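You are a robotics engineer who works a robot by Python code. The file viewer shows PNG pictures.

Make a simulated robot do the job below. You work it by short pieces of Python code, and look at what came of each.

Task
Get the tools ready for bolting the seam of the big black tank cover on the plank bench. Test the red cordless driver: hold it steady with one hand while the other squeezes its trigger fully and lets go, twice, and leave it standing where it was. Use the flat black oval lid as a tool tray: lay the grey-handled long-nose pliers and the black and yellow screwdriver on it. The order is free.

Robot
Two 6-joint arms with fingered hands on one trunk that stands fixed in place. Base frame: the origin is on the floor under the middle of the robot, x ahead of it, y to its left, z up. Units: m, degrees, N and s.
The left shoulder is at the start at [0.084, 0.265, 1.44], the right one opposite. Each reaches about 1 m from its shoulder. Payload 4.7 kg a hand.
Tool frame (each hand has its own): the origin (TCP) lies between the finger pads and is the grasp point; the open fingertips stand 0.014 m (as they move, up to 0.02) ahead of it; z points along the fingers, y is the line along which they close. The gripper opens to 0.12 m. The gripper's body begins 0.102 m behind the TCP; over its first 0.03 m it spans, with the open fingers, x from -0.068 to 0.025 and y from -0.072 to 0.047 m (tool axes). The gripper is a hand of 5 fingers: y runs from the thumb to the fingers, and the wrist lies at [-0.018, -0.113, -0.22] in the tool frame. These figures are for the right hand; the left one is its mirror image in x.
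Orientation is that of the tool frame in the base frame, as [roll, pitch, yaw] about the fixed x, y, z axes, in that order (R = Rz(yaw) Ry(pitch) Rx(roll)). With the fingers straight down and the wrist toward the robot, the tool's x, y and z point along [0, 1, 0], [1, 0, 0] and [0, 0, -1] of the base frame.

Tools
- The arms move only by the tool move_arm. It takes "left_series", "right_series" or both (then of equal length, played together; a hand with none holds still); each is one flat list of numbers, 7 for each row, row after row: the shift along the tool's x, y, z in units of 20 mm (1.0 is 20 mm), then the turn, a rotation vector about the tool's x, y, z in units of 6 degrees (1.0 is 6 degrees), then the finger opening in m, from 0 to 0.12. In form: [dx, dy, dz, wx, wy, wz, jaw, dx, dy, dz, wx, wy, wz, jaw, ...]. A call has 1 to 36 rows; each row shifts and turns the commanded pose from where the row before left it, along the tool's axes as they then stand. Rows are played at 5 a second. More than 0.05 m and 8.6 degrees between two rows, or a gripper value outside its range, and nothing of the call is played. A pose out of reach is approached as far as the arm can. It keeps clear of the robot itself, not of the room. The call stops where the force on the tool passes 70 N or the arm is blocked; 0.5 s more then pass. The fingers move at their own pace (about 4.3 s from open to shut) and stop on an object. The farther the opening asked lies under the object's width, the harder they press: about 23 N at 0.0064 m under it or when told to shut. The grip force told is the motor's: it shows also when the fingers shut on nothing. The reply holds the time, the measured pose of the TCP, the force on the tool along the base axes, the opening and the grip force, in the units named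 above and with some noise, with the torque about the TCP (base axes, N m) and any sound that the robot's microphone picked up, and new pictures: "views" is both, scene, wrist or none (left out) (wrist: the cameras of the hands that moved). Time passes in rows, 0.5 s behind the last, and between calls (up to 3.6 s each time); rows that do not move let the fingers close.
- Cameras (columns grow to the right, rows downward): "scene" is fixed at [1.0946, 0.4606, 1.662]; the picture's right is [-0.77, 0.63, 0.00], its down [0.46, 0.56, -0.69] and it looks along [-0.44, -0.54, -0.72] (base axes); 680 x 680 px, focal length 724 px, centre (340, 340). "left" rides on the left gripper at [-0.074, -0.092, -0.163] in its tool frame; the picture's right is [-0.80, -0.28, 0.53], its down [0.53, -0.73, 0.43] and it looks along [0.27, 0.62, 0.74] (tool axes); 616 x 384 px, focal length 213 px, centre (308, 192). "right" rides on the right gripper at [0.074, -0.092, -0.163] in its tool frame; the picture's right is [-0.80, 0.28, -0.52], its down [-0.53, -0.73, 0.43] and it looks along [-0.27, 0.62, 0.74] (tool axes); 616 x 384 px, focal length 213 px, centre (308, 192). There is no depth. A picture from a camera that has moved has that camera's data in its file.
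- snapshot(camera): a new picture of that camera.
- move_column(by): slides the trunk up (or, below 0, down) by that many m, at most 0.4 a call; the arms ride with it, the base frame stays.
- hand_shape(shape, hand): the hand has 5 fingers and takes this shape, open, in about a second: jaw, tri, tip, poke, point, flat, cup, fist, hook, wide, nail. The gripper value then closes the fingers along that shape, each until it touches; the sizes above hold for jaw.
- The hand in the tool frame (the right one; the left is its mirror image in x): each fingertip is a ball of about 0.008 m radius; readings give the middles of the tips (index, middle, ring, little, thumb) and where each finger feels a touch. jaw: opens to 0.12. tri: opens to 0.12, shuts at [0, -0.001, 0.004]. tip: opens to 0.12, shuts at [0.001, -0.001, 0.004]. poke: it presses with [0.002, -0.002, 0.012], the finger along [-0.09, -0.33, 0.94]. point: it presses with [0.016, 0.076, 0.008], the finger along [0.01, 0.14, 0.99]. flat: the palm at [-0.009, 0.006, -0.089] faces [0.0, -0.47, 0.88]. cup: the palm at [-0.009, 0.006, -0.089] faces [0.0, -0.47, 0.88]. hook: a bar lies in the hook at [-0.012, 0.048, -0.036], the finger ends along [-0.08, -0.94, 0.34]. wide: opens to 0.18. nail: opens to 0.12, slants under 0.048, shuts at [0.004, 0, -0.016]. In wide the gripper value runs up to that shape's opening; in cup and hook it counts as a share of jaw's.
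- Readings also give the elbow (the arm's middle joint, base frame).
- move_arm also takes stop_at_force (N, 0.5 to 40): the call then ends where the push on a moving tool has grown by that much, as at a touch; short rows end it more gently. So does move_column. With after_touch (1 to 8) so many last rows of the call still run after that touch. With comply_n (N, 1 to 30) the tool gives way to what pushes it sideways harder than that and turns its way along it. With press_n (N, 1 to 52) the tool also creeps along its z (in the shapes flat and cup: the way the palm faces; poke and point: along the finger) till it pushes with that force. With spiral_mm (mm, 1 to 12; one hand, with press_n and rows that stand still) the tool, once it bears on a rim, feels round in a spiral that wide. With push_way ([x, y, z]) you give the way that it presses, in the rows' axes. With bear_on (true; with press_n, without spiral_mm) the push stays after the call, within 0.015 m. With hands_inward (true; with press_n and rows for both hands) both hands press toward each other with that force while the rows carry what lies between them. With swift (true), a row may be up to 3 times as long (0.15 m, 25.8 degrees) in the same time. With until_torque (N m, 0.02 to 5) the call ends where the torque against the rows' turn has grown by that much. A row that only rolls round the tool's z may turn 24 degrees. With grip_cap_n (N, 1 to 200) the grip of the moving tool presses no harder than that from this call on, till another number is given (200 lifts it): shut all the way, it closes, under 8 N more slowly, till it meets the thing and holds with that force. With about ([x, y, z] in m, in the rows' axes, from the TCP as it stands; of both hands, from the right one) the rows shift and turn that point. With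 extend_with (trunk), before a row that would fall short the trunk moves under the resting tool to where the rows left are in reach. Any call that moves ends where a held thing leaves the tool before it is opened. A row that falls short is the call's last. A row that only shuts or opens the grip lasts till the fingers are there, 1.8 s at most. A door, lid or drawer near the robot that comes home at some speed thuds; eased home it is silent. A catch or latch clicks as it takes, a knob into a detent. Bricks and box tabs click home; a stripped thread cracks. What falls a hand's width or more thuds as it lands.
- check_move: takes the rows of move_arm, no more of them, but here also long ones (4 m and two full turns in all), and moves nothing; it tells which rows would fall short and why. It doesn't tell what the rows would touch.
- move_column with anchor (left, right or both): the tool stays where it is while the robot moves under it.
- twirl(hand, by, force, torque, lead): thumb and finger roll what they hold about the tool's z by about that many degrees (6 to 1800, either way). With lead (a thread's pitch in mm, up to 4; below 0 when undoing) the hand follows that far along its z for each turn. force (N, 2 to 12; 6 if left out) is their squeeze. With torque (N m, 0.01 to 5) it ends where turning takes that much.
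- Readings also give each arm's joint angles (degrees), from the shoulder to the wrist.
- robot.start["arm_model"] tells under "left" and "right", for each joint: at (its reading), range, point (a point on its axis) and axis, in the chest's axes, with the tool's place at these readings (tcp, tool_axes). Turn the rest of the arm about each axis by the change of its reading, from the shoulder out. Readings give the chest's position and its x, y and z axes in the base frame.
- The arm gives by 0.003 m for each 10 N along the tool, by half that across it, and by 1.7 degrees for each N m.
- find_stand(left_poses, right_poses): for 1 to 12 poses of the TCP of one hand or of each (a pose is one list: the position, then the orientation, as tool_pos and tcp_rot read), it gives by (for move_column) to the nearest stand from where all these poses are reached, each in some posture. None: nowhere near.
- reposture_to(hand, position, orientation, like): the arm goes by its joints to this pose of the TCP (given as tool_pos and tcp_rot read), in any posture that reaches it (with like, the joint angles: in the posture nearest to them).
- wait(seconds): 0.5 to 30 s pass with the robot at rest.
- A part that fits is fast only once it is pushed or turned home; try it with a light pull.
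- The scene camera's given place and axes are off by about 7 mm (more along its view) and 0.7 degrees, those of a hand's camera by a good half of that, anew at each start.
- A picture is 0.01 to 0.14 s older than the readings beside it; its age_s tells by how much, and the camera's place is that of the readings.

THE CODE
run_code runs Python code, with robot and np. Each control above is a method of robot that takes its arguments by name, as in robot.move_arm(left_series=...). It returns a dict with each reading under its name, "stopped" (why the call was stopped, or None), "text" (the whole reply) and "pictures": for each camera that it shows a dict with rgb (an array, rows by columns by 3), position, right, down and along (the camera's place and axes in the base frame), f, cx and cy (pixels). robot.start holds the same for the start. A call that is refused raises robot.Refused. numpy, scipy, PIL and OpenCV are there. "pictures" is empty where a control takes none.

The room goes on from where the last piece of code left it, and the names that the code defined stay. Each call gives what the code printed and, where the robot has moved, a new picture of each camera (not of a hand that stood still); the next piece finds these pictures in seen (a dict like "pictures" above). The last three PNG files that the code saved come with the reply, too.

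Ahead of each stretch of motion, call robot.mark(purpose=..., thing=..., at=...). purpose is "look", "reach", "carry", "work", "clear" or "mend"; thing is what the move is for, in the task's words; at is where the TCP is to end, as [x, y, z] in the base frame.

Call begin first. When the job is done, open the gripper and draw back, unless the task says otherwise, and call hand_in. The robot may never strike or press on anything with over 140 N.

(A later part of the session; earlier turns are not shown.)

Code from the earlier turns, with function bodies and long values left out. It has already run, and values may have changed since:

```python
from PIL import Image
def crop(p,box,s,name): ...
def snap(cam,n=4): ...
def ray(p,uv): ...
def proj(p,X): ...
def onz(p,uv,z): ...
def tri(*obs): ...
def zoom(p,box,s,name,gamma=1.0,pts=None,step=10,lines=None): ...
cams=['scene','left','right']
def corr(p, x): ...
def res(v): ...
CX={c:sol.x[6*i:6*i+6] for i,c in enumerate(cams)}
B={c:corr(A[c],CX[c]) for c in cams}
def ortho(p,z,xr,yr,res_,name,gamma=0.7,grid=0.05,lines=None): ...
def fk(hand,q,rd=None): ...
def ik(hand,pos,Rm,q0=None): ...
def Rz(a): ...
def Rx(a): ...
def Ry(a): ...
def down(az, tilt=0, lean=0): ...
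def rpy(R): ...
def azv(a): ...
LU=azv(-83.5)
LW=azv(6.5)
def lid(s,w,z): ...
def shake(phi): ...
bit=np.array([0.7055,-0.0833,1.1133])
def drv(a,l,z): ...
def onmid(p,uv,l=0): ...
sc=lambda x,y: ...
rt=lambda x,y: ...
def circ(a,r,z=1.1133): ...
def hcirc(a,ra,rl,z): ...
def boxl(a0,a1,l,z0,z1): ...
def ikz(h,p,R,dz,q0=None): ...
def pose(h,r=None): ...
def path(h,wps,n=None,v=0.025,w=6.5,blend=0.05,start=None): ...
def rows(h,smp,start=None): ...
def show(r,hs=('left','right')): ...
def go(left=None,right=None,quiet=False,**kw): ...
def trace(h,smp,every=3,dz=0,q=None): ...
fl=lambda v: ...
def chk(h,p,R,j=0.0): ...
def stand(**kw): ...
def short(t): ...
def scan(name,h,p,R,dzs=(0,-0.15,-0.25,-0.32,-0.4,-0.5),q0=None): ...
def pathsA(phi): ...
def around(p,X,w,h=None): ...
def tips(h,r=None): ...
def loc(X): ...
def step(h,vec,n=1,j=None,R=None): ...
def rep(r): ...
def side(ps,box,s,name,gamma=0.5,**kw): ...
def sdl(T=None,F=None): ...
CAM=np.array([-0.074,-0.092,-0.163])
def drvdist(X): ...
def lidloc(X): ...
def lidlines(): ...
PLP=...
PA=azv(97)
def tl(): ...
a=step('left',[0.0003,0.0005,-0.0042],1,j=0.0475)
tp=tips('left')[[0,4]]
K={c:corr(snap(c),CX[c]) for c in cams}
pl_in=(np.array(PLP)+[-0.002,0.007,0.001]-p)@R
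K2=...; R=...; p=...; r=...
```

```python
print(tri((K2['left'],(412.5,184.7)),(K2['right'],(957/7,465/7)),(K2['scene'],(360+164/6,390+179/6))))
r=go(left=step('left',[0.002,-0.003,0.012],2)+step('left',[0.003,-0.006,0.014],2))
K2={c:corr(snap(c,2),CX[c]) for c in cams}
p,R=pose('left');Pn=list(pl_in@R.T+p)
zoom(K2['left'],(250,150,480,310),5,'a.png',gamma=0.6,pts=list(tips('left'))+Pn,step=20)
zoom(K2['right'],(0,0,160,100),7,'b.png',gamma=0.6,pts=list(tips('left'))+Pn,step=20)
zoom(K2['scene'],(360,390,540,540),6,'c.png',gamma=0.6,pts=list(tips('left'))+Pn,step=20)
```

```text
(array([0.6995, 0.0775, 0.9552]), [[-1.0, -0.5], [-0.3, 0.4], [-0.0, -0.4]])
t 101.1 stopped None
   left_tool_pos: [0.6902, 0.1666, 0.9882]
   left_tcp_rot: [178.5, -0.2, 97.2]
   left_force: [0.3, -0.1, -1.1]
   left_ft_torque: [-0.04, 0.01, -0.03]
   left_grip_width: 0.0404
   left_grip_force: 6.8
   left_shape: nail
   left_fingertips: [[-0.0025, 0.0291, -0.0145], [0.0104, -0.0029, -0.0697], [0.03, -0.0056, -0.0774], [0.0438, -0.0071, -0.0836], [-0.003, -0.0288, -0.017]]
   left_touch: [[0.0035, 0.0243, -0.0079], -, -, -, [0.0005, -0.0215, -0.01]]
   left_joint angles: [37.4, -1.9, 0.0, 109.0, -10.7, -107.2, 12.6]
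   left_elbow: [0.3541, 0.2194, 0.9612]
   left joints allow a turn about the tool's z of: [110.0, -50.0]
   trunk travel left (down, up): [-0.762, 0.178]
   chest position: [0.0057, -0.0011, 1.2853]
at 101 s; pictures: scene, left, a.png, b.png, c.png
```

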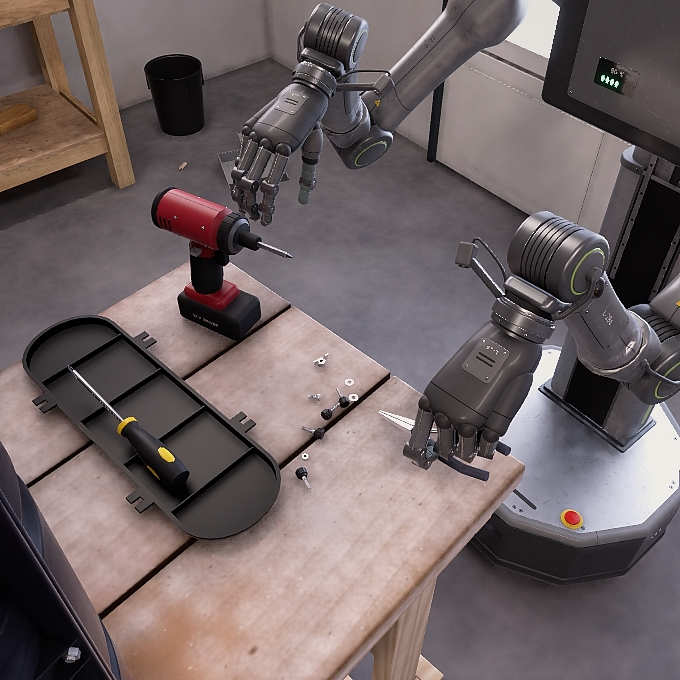

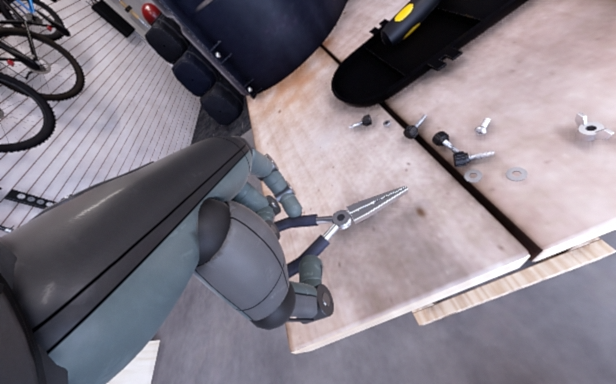

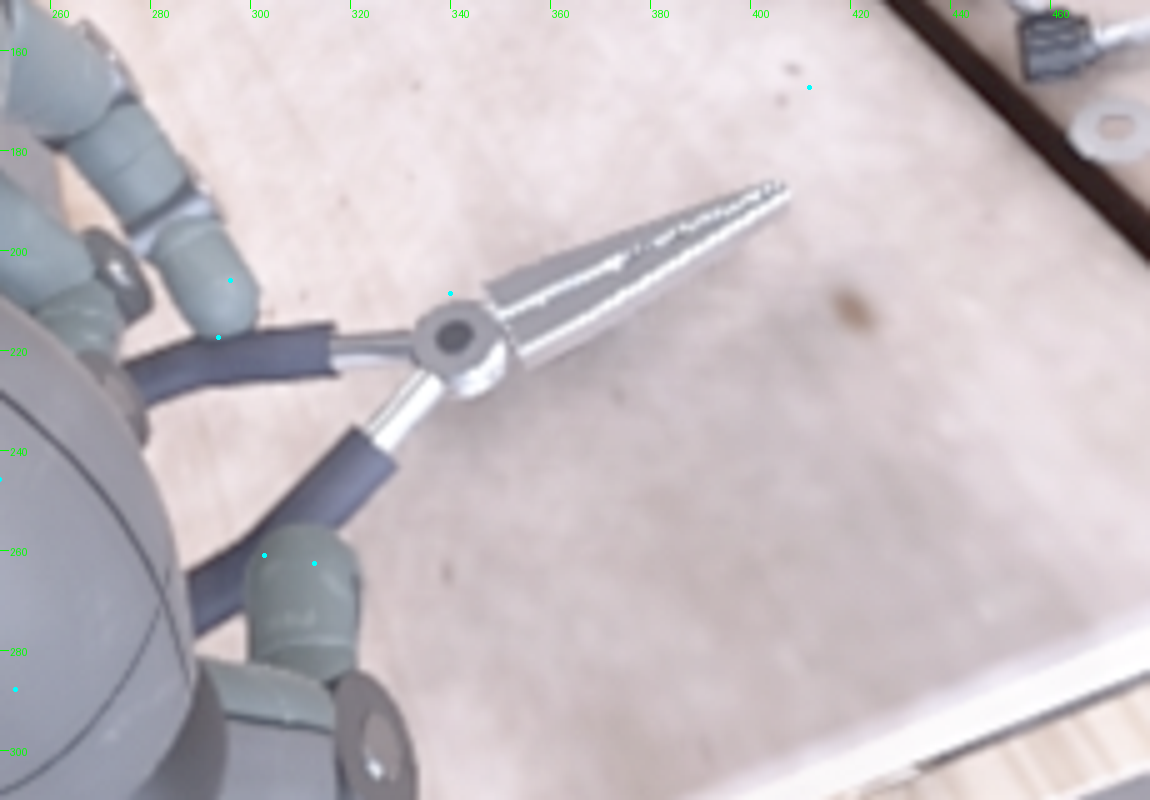

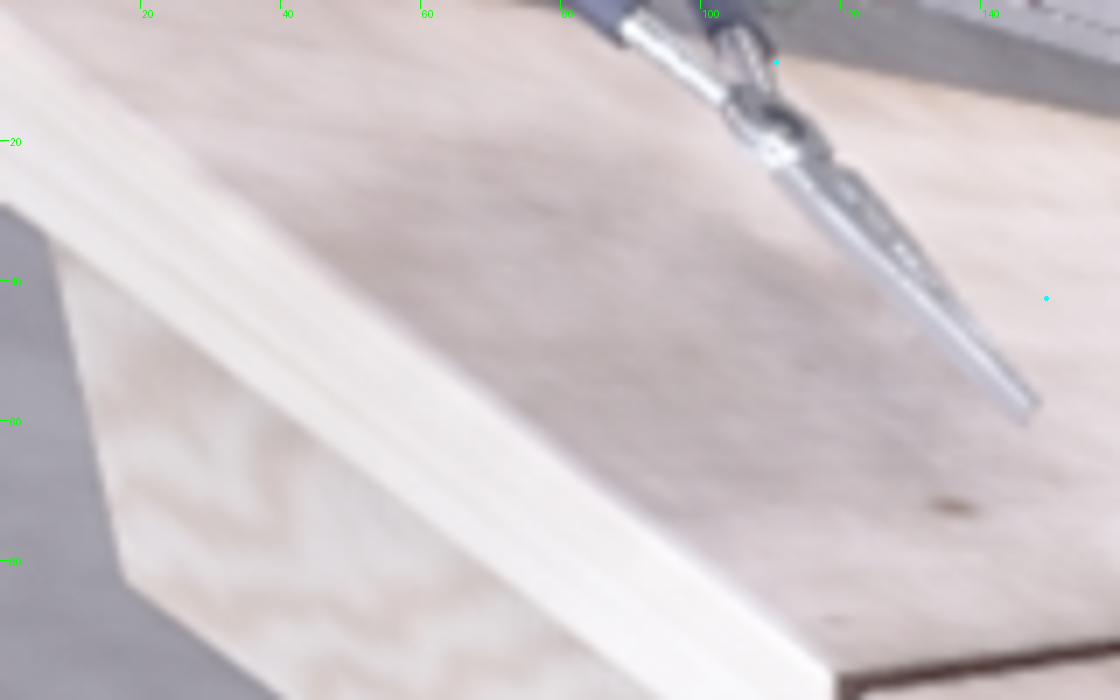

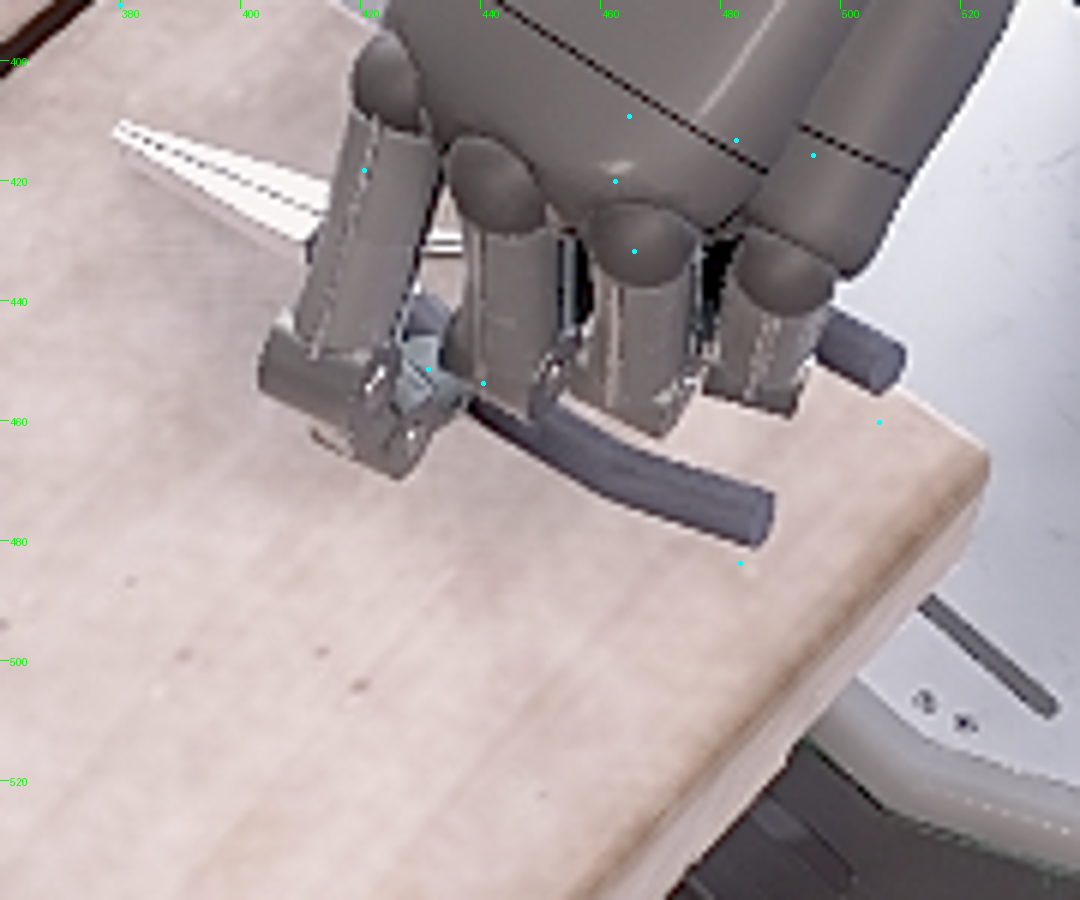

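```python
tt=tri((K2['left'],(250+786/5,150+190/5)),(K2['right'],(1030/7,410/7)),(K2['scene'],(360+118/6,390+128/6)))
pv=tri((K2['left'],(250+455/5,150+338/5)),(K2['right'],(785/7,118/7)))
print(tt,pv)
butt=onz(K2['scene'],(180,480),0.9665);print('butt',lidloc(butt))
p,R=pose('left'); tip_t=R.T@(tt[0]-p); pin_t=np.array([-0.0025,0.001,-0.0115]); ax_t=(pin_t-tip_t)/np.linalg.norm(pin_t-tip_t); end_t=tip_t+ax_t*0.1655
print(tip_t,end_t,np.linalg.norm(pin_t-tip_t))
RT=down(4.5,2.5,-12)
PT=lid(-0.125,-0.0125,0.9665)-RT@pin_t
print('tip',lidloc(PT+RT@tip_t),'ends',lidloc(PT+RT@(end_t+[0,0.026,0])),lidloc(PT+RT@(end_t-[0,0.026,0])),'index',lidloc(PT+RT@[-0.0025,0.029,-0.0145]),'dip',lidloc(PT+RT@[-0.004,0.048,-0.023]))
sl=path('left',[(p+[0.04,-0.012,0.014],down(6.5,1.7,-3),0.0),(PT+[-0.015,0.012,0.04],RT,0.0),(PT+[0,0,0.021],RT,0.0)],v=0.022,w=4)
trace('left',sl)
print(min((s_[0]+s_[1]@tip_t)[2] for s_ in sl[3:]),min(drvdist(s_[0]+s_[1]@CAM) for s_ in sl))
t=robot.check_move(left_series=rows('left',sl))['text'];print(t); assert 'every row' in t
robot.mark(purpose='carry',thing='grey-handled long-nose pliers',at=fl(PT))
r=go(left=sl,views='both')
K={c:corr(q_,CX[c]) for c,q_ in r['pictures'].items()}
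p,R=pose('left');Pn=[p+R@x for x in(tip_t,end_t+[0,0.021,0],end_t-[0,0.021,0])]
zoom(K['left'],(216,120,616,384),3,'a.png',gamma=0.4,pts=list(tips('left'))+Pn,step=20,lines=lidlines())
zoom(K['scene'],(100,370,320,560),5,'b.png',gamma=0.6,pts=list(tips('left'))+Pn,step=20)
```

```text
(array([0.7077, 0.0725, 0.9724]), [[0.3, -2.7], [-1.3, 0.2], [0.6, 0.3]]) (array([0.6979, 0.1317, 0.9907]), [[0.0, -3.1], [-2.4, -0.3]])
butt [-0.1128  0.0291  0.9665]
[-0.0956059   0.00516138  0.01560682] [ 0.06315048 -0.00193426 -0.03061346] 0.09706083005548871
tip [-0.0282 -0.0105  0.9595] ends [-0.1926  0.0121  0.9725] [-0.1939 -0.0399  0.9703] index [-0.1249  0.0154  0.9706] dip [-0.1247  0.034   0.9801]
0 [0.693 0.166 0.989] 0.0 [  38.   -2.    0.  107.  -10. -106.   13.] 0.0 elb [0.36 0.22 0.96] wr [0.57 0.17 1.21]
3 [0.732 0.151 1.001] 0.0 [  42.    1.    0.  100.   -5. -102.   18.] 0.0 elb [0.38 0.23 0.99] wr [0.61 0.17 1.22]
6 [0.778 0.112 1.   ] 0.0 [ 47.  -1.   0.  89.  -4. -95.  21.] 0.0 elb [0.41 0.21 1.01] wr [0.65 0.14 1.21]
9 [0.824 0.071 0.998] 0.0 [ 53.  -1.   0.  76.  -2. -87.  25.] 0.0 elb [0.43 0.2  1.04] wr [0.7  0.11 1.21]
12 [0.87  0.031 0.995] 0.0 [ 60.  -2.   0.  60.   0. -76.  28.] 0.0 elb [0.45 0.18 1.09] wr [0.74 0.08 1.2 ]
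15 [0.898 0.007 0.978] 0.0 [ 65.  -2.   0.  46.   1. -66.  30.] 0.0 elb [0.47 0.17 1.12] wr [0.77 0.06 1.18]
16 [0.9   0.005 0.976] 0.0 [ 65.  -2.   0.  45.   1. -66.  30.] 0.0 elb [0.47 0.17 1.12] wr [0.77 0.06 1.18]
0.9805461147856135 0.10470402996703242
every row is in reach
left fingertips at the last pose, as now bent (base frame): [[0.928, 0.008, 0.994], [0.892, 0.029, 1.043], [0.888, 0.05, 1.047], [0.885, 0.064, 1.05], [0.87, 0.003, 0.993]]
t 105.5 stopped None
   left_tool_pos: [0.8995, 0.0045, 0.9757]
   left_tcp_rot: [177.4, 12.1, 94.2]
   left_force: [0.0, 0.5, -2.2]
   left_ft_torque: [-0.05, 0.0, 0.03]
   left_grip_width: 0.0396
   left_grip_force: 7.2
   left_shape: nail
   left_fingertips: [[-0.0025, 0.0291, -0.0145], [0.0104, -0.0029, -0.0697], [0.03, -0.0056, -0.0774], [0.0438, -0.0071, -0.0836], [-0.0017, -0.0287, -0.0159]]
   left_touch: [[0.0019, 0.0241, -0.0075], -, -, -, [0.0035, -0.0225, -0.0102]]
   left_joint angles: [64.2, -2.6, 0.0, 48.1, 0.8, -67.5, 29.4]
   left_elbow: [0.4686, 0.1669, 1.1138]
   left joints allow a turn about the tool's z of: [50.0, -30.0]
   trunk travel left (down, up): [-0.762, 0.178]
   chest position: [0.0067, -0.0021, 1.2846]
at 106 s; pictures: scene, left, a.png, b.png
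```

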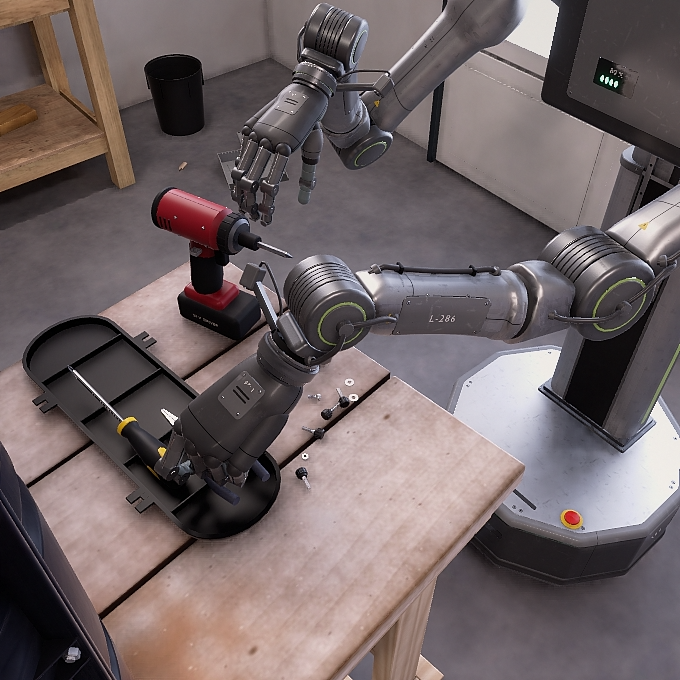

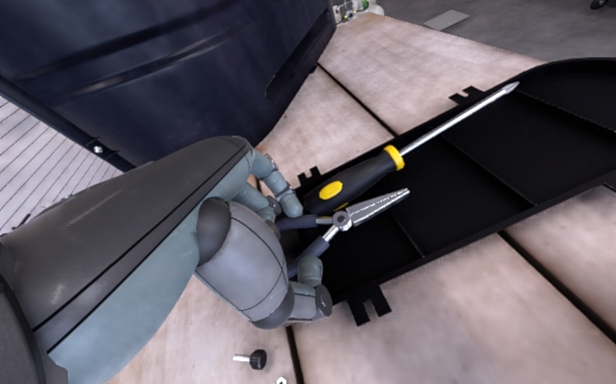

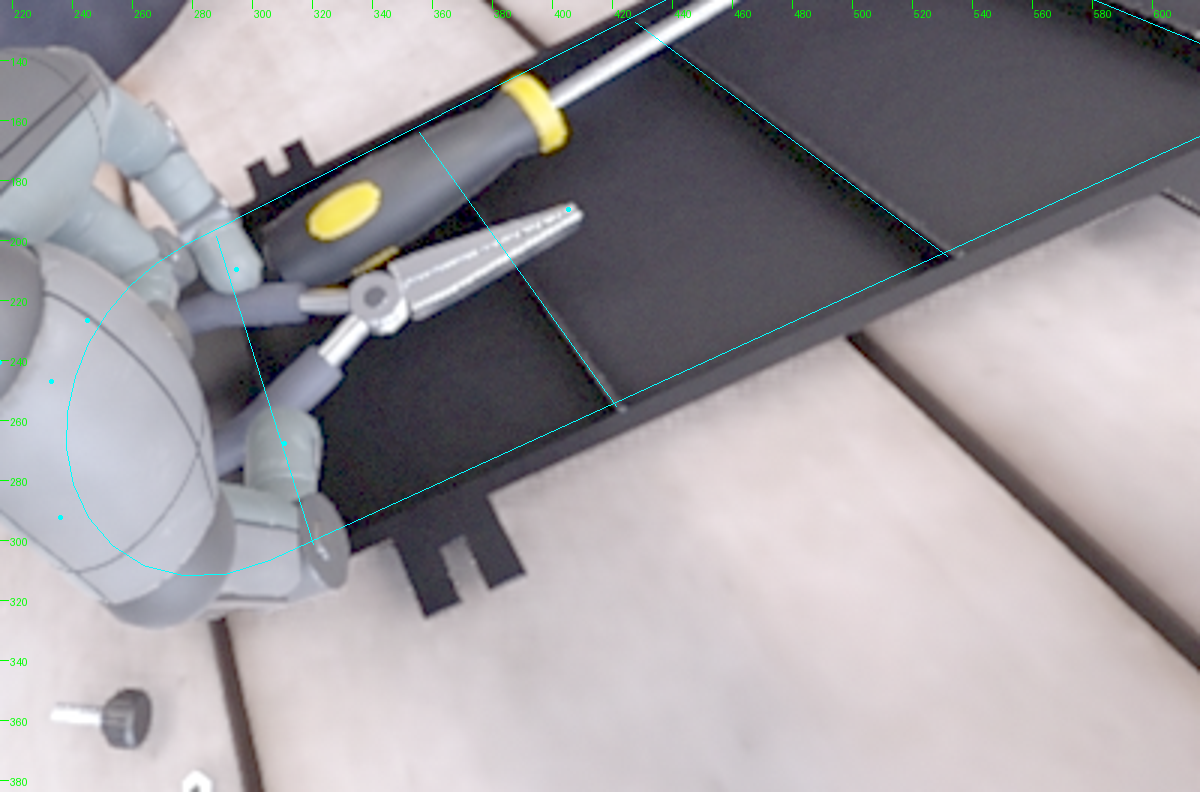

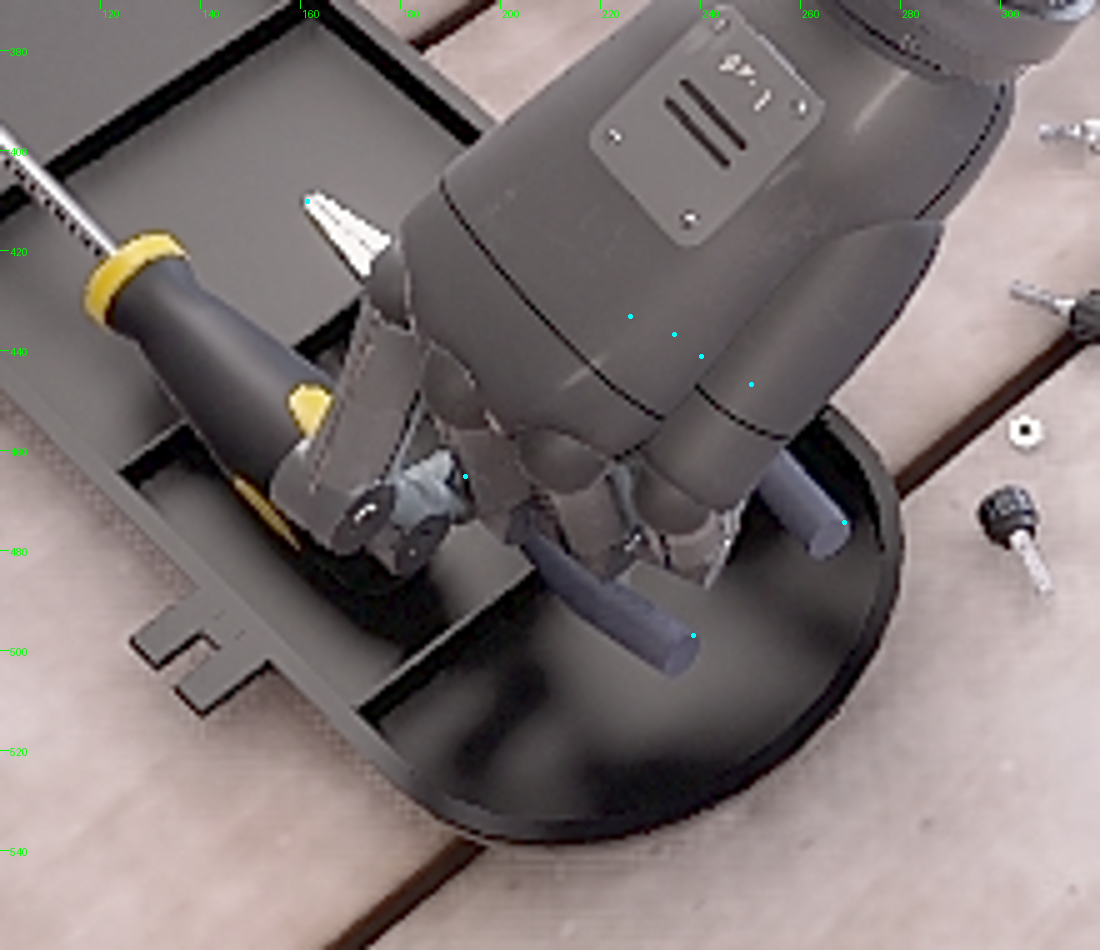

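```python
print([lidloc(onz(K['scene'],uv,0.988)) for uv in((236,500.5),(265,478))],lidloc(tips('left')[0]))
off=-LU*0.0012-LW*0.001
sl=[(p+off*min(1,(i+1)/2)+[0,0,-z],R,0.0) for i,z in enumerate([0.003,0.007,0.011,0.014,0.0165,0.0185,0.02,0.0215,0.023,0.0245,0.026])]
r=go(left=sl,stop_at_force=3)
K={c:corr(snap(c,2),CX[c]) for c in ('left','scene')}
p,R=pose('left');print('pinch',lidloc(p+R@pin_t),[lidloc(x) for x in tips('left')[[0,4]]])
zoom(K['left'],(216,120,616,384),3,'a.png',gamma=0.4,step=20)
zoom(K['scene'],(100,370,320,560),5,'b.png',gamma=0.6,step=20)
```

```text
[array([-0.1902,  0.0097,  0.988 ]), array([-0.1916, -0.0306,  0.988 ])] [-0.1241  0.0147  0.9917]
t 108.1 stopped stopped in row 10 (left hand): the force on the tool changed by as much as was asked; the commanded pose now lies on the row's line, as far along as the tool got
   left_tool_pos: [0.8994, 0.0046, 0.9579]
   left_tcp_rot: [177.5, 12.2, 94.2]
   left_force: [-0.5, 0.2, -0.4]
   left_ft_torque: [-0.03, 0.01, 0.02]
   left_grip_width: 0.0397
   left_grip_force: 6.3
   left_shape: nail
   left_fingertips: [[-0.0025, 0.0291, -0.0145], [0.0104, -0.0029, -0.0697], [0.03, -0.0056, -0.0774], [0.0438, -0.0071, -0.0836], [-0.0023, -0.0281, -0.0175]]
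   left_touch: [[0.0027, 0.0234, -0.0098], -, -, -, [0.0031, -0.0217, -0.0112]]
   left_joint angles: [63.3, -2.9, 0.0, 46.7, 0.4, -65.3, 29.4]
   left_elbow: [0.4609, 0.1669, 1.1076]
   left joints allow a turn about the tool's z of: [50.0, -30.0]
   trunk travel left (down, up): [-0.762, 0.178]
   chest position: [0.0067, -0.0021, 1.2845]
   stopped in row 10 (left hand): the force on the tool changed by as much as was asked; the commanded pose now lies on the row's line, as far along as the tool got
pinch [-0.1244 -0.0133  0.9697] [array([-0.1242,  0.0147,  0.9738]), array([-0.1268, -0.0426,  0.9743])]
at 108 s; pictures: scene, left, a.png, b.png
```

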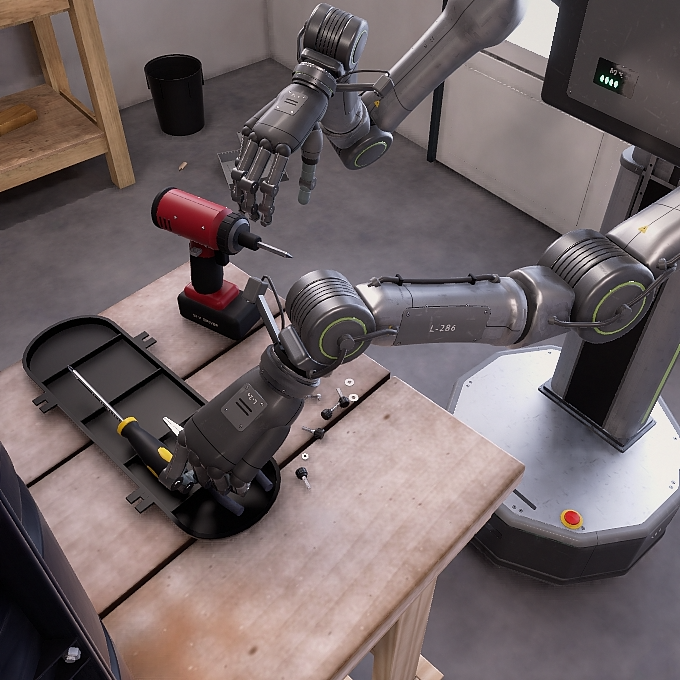

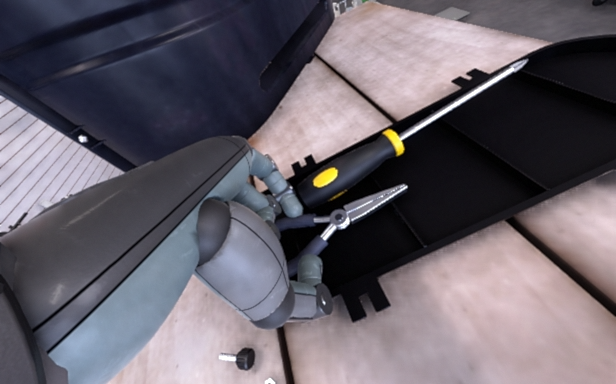

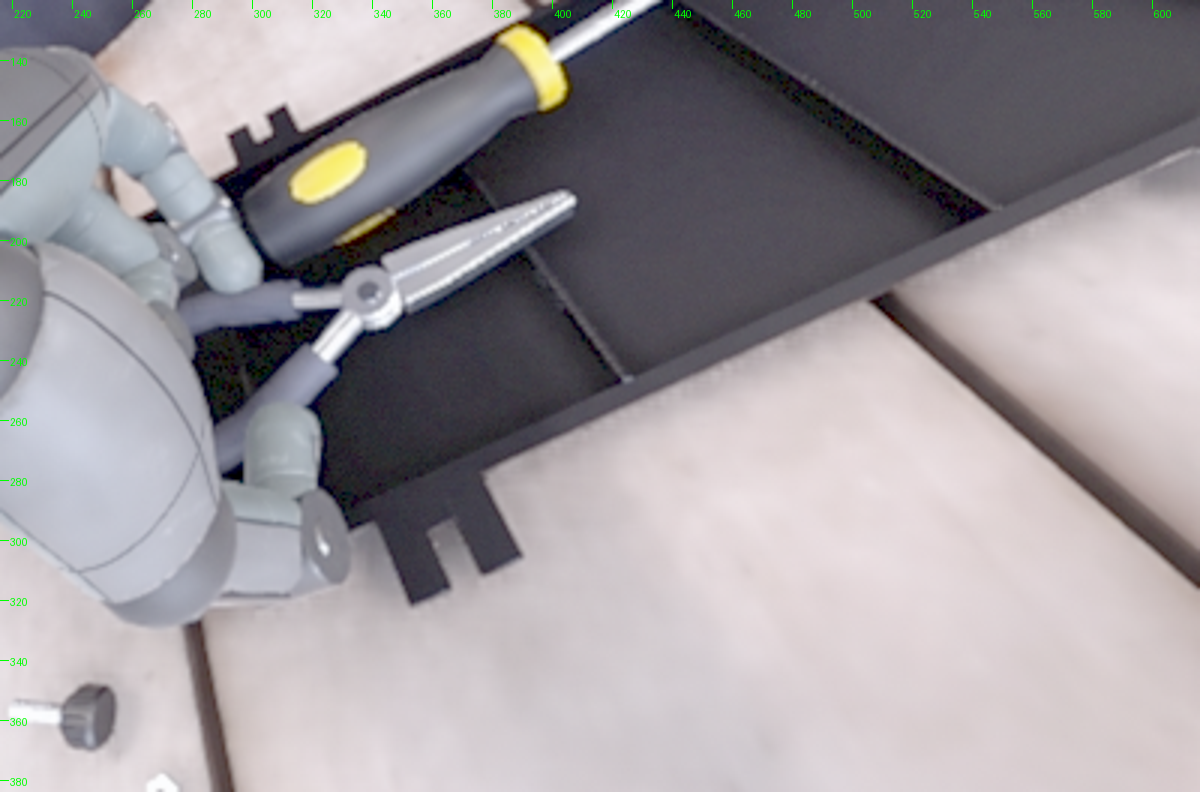

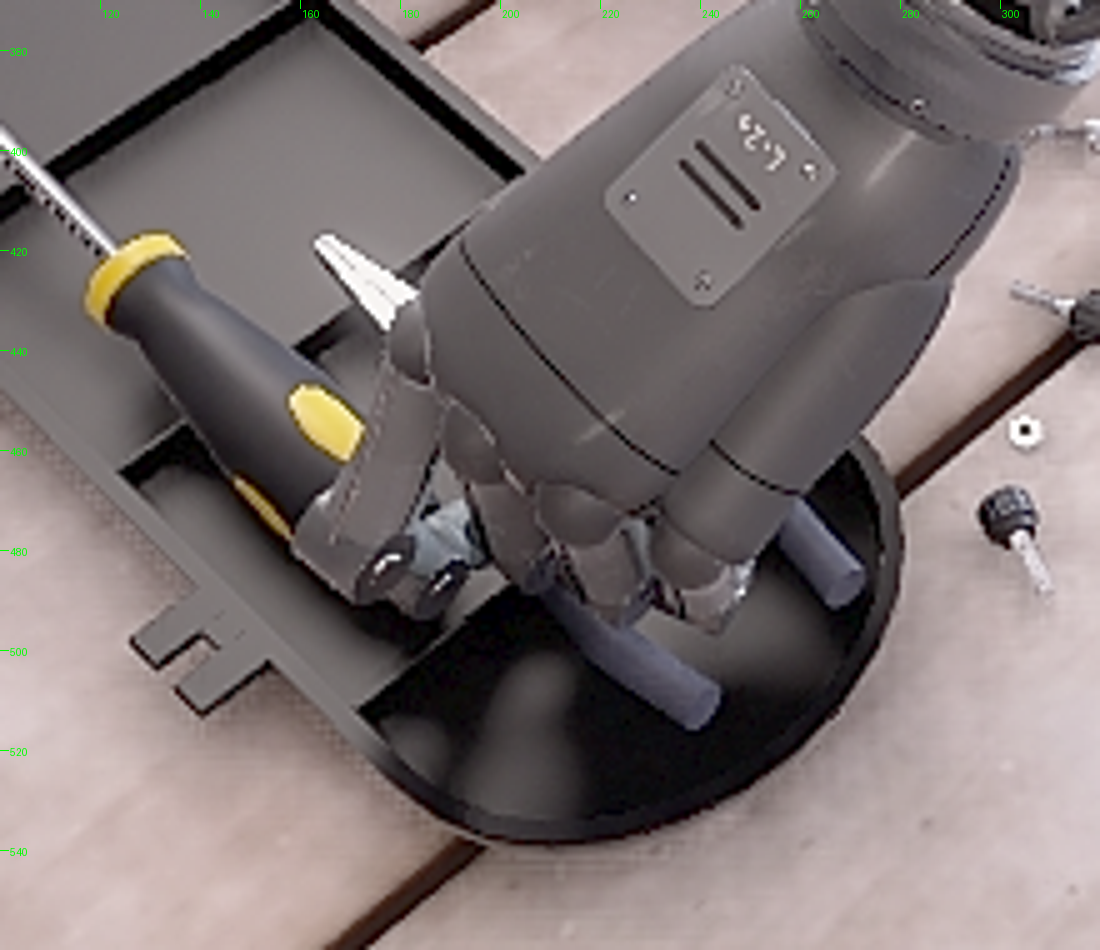

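```python
END=np.array([0.7,0.24,1.06])
robot.mark(purpose='clear',thing='grey-handled long-nose pliers',at=fl(END))
r=go(left=[0,0,0,0,0,0,0.044,0,0,0,0,0,0,0.0495],views='both')
K={c:corr(q_,CX[c]) for c,q_ in r['pictures'].items()}
zoom(K['left'],(216,120,616,384),3,'a.png',gamma=0.4,step=20)
p,R=pose('left')
sl=path('left',[(p+[0,0,0.055],R,0.056),(END,down(0,14,-8),0.1)],v=0.022,w=4)
trace('left',sl)
print(robot.check_move(left_series=rows('left',sl))['text'])
```

```text
t 109.7 stopped None
   left_tool_pos: [0.8999, 0.005, 0.9584]
   left_tcp_rot: [177.4, 12.0, 94.2]
   left_force: [0.4, -0.6, -0.3]
   left_mean force: [-0.1, -0.25, 0.04]
   left_ft_torque: [0.01, 0.02, 0.0]
   left_grip_width: 0.0495
   left_grip_force: 0.0
   left_shape: nail
   left_fingertips: [[-0.001, 0.0331, -0.0135], [0.0097, -0.0034, -0.0583], [0.0301, -0.0089, -0.0688], [0.0437, -0.0094, -0.0772], [-0.0016, -0.0342, -0.0146]]
   left_joint angles: [63.3, -2.9, 0.0, 46.7, 0.4, -65.3, 29.3]
   left_elbow: [0.4609, 0.1669, 1.1076]
   left joints allow a turn about the tool's z of: [50.0, -30.0]
   trunk travel left (down, up): [-0.762, 0.178]
   chest position: [0.0065, -0.0021, 1.2846]
0 [0.9   0.005 0.961] 0.05 [ 65.  -3.   0.  44.   1. -64.  29.] 0.0 elb [0.47 0.16 1.12] wr [0.77 0.06 1.17]
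3 [0.899 0.006 0.995] 0.054 [ 66.  -2.   0.  48.   2. -69.  29.] 0.0 elb [0.47 0.17 1.13] wr [0.77 0.06 1.2 ]
6 [0.871 0.039 1.02 ] 0.062 [ 60.  -1.   0.  64.   1. -78.  27.] 0.0 elb [0.46 0.19 1.09] wr [0.74 0.09 1.22]
9 [0.831 0.086 1.029] 0.071 [ 52.   1.   0.  81.   2. -86.  23.] 0.0 elb [0.43 0.22 1.04] wr [0.69 0.14 1.23]
12 [0.791 0.133 1.039] 0.08 [ 47.   5.   0.  94.   5. -92.  21.] 0.0 elb [0.41 0.25 1.01] wr [0.64 0.18 1.23]
15 [0.751 0.18  1.048] 0.089 [ 42.   9.   0. 105.   9. -96.  20.] 0.0 elb [0.39 0.29 0.99] wr [0.6  0.23 1.24]
18 [0.714 0.224 1.057] 0.097 [ 37.  15.   0. 114.  14. -98.  22.] 0.0 elb [0.37 0.35 0.98] wr [0.55 0.27 1.24]
21 [0.7  0.24 1.06] 0.1 [ 36.  18.   0. 117.  17. -99.  23.] 0.0 elb [0.36 0.37 0.98] wr [0.54 0.28 1.24]
every row is in reach
left fingertips at the last pose, as now bent (base frame): [[0.727, 0.243, 1.08], [0.681, 0.258, 1.112], [0.673, 0.279, 1.118], [0.671, 0.294, 1.124], [0.662, 0.239, 1.065]]
at 110 s; pictures: scene, left, a.png
```

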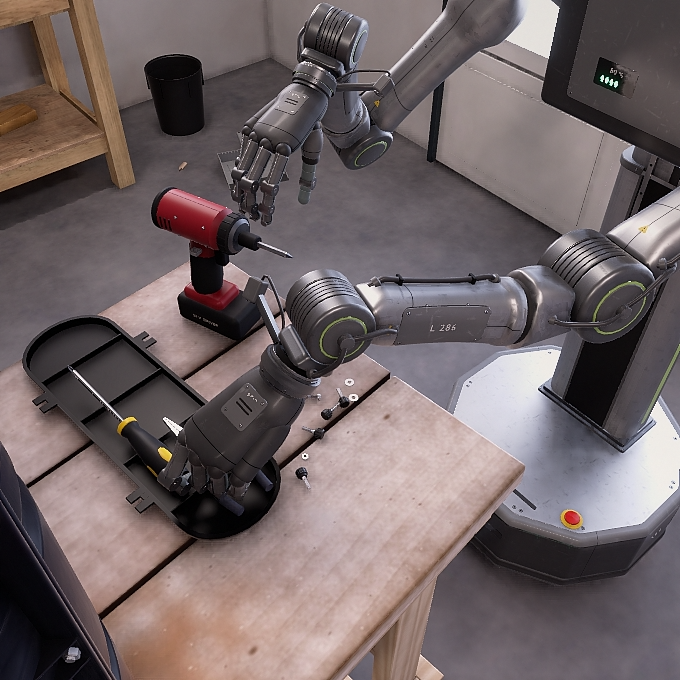

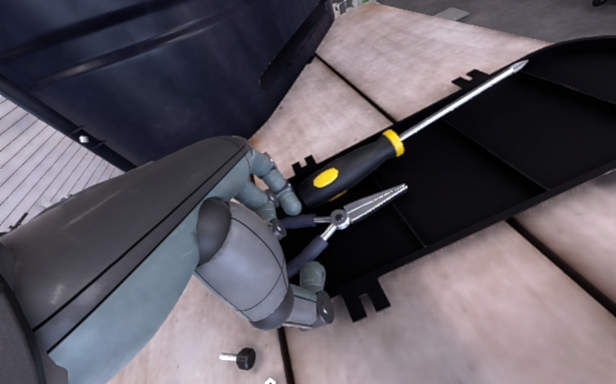

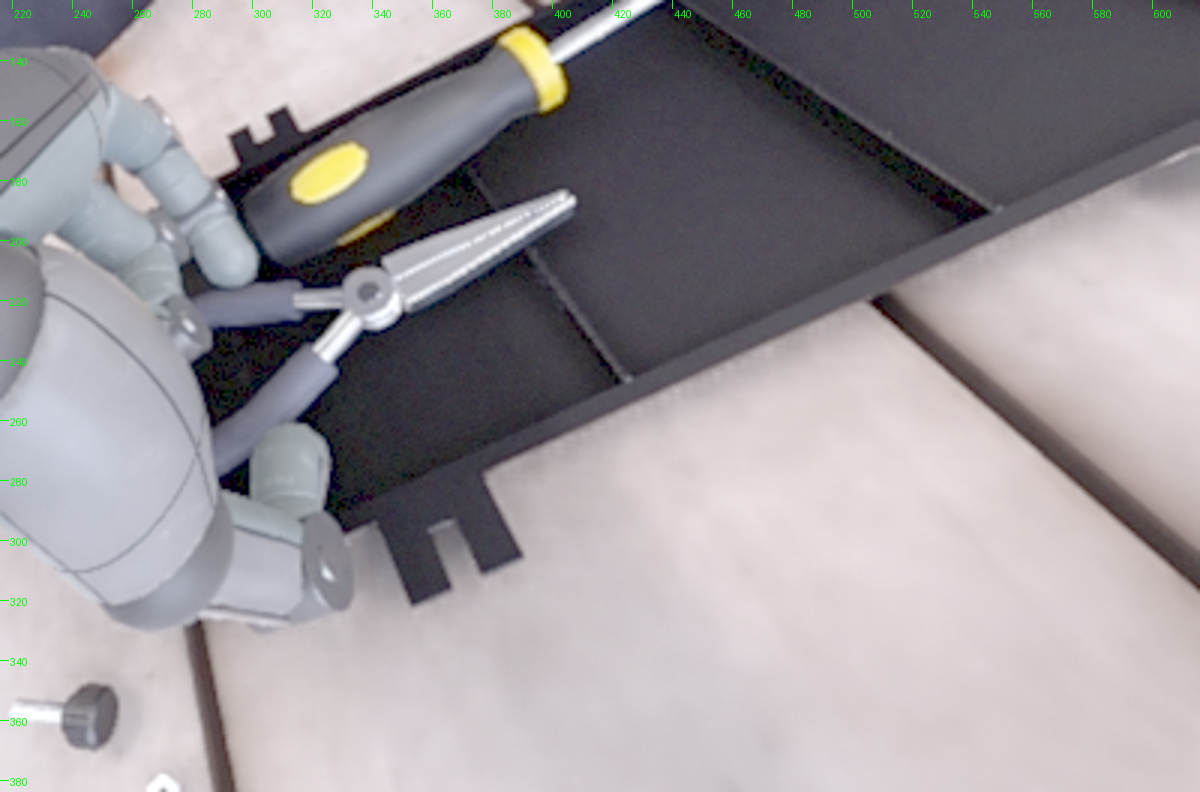

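```python
r=go(left=sl)
Z={c:corr(snap(c),CX[c]) for c in cams}
ortho(Z['scene'],0.966,(0.6,1.1),(-0.36,0.28),0.0005,'a.png',lines=lidlines())
d=np.abs(Z['scene']['rgb'].astype(int)-B['scene']['rgb'].astype(int)).clip(0,85).astype(np.uint8)*3
Image.fromarray(d).save('b.png')
side([B['scene'],Z['scene']],(145,175,305,345),4,'c.png')
nb=tri((Z['scene'],(294,257.5)),(Z['right'],(268.5,39)));print('bit now',nb,'was',bit)
```

```text
t 115.3 stopped None
   left_tool_pos: [0.6992, 0.2407, 1.0583]
   left_tcp_rot: [166.6, 8.2, 90.4]
   left_force: [-0.2, -0.2, 0.4]
   left_ft_torque: [0.01, 0.0, 0.01]
   left_grip_width: 0.0996
   left_grip_force: 0.0
   left_shape: nail
   left_fingertips: [[0.0003, 0.0573, 0.0057], [0.0103, -0.0044, -0.0554], [0.0304, -0.0088, -0.0662], [0.0442, -0.0099, -0.0744], [0.0, -0.0586, 0.0024]]
   left_joint angles: [35.8, 18.1, 0.0, 118.0, 16.5, -99.9, 23.6]
   left_elbow: [0.3596, 0.3701, 0.9783]
   left joints allow a turn about the tool's z of: [110.0, -40.0]
   trunk travel left (down, up): [-0.762, 0.178]
   chest position: [0.0052, 0.0006, 1.2847]
bit now (array([ 0.7102, -0.0856,  1.1133]), [[0.2, 0.1], [0.2, 0.1]]) was [ 0.7055 -0.0833  1.1133]
at 115 s; pictures: scene, left, a.png, b.png, c.png
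```

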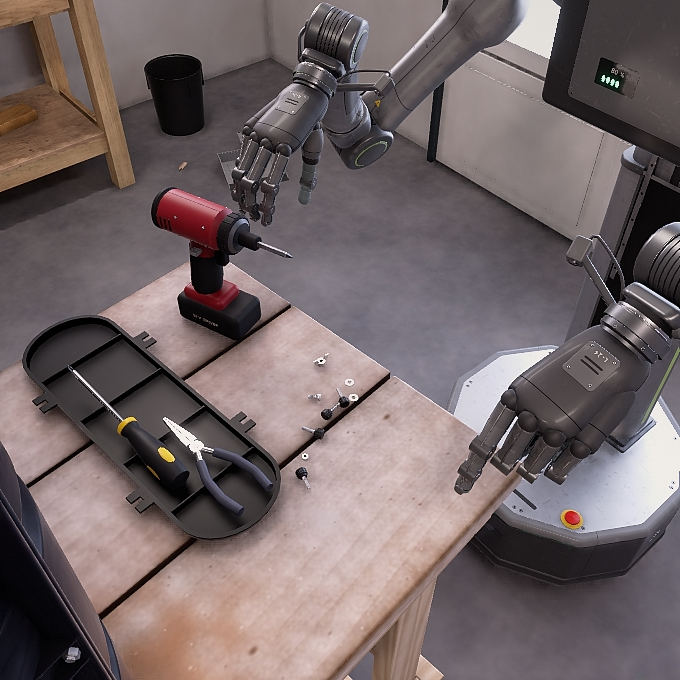

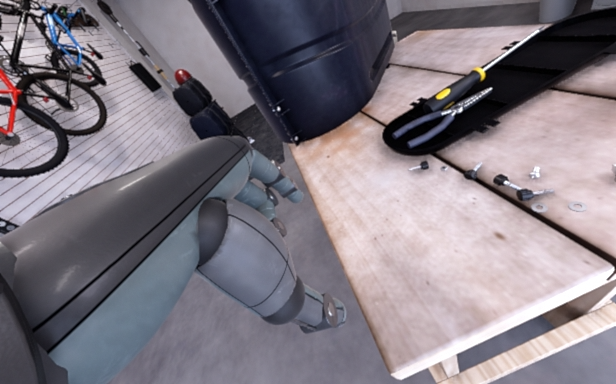

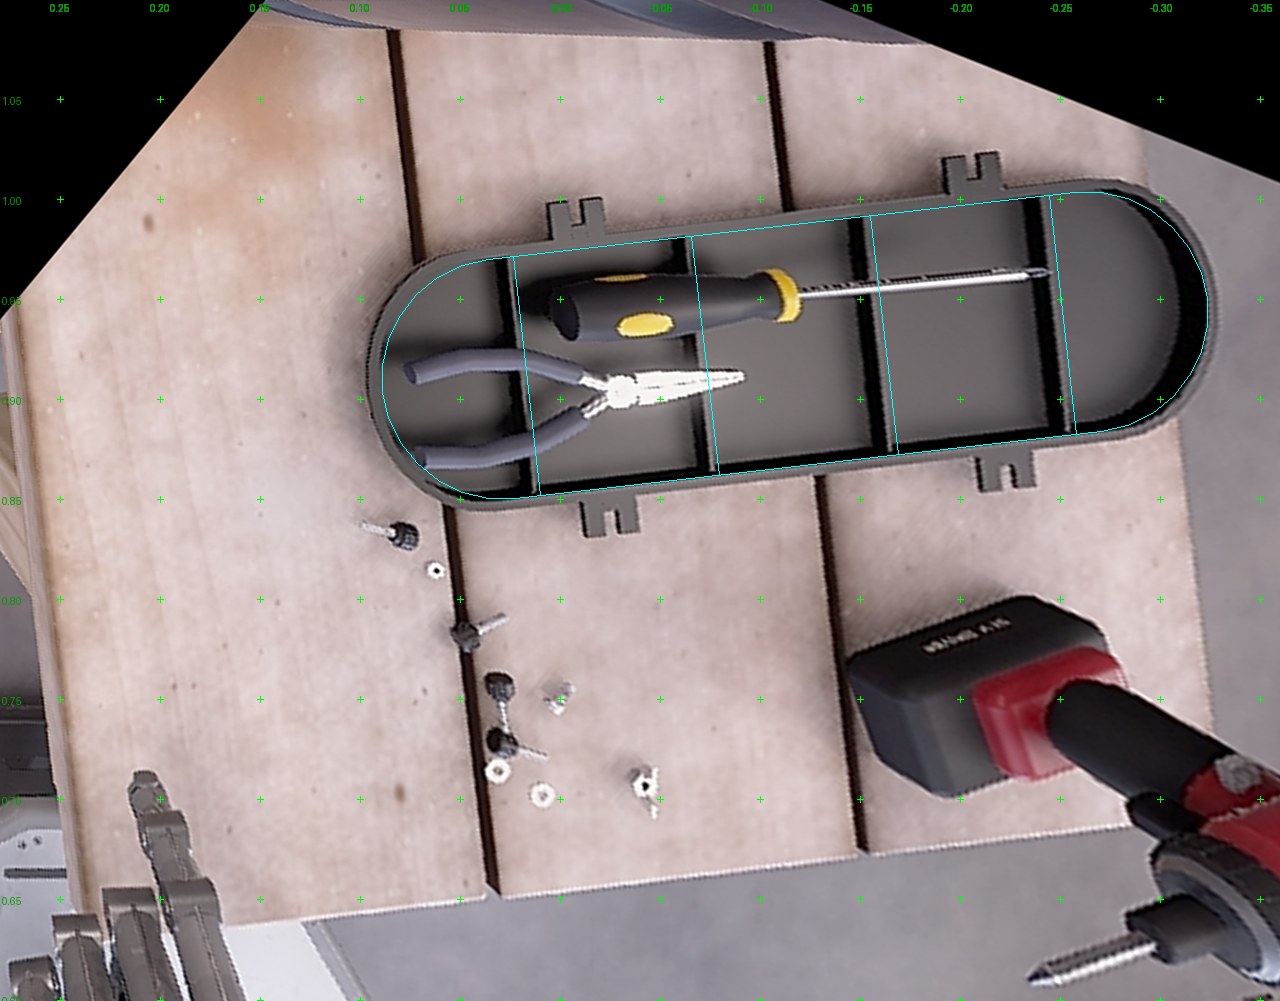

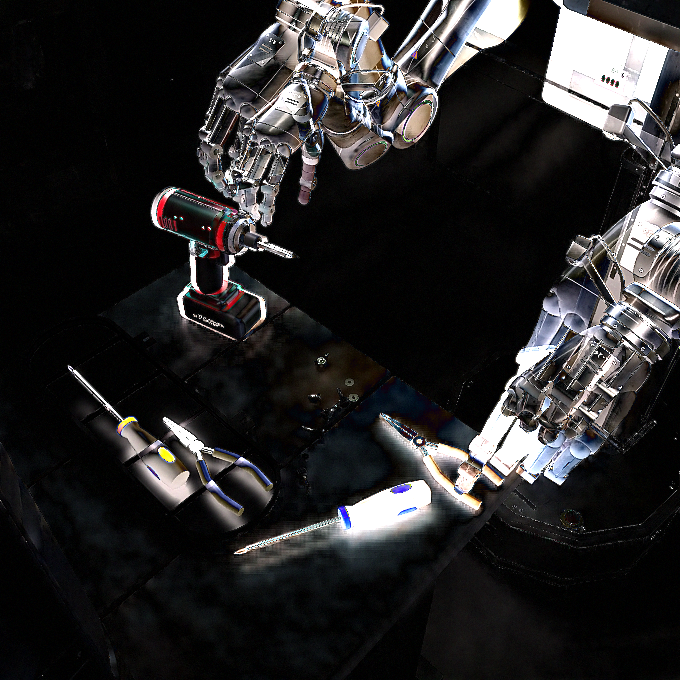

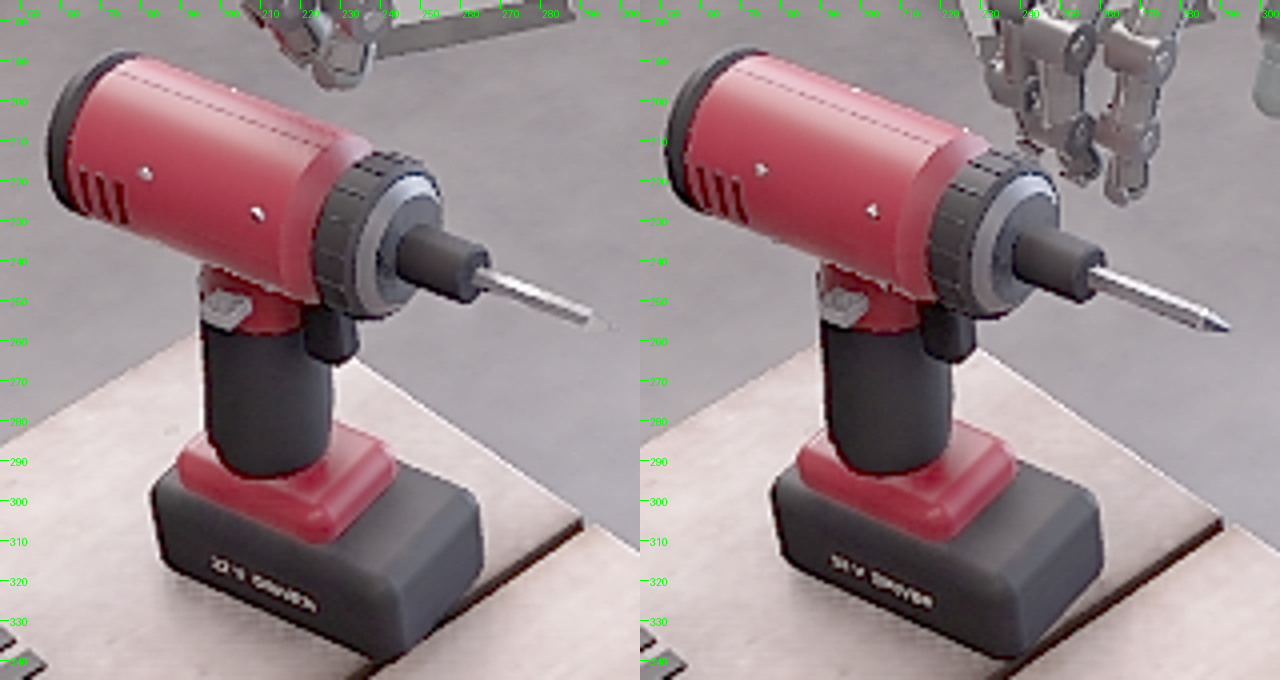

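Request:
hand_in()

```text
Handed in.
```

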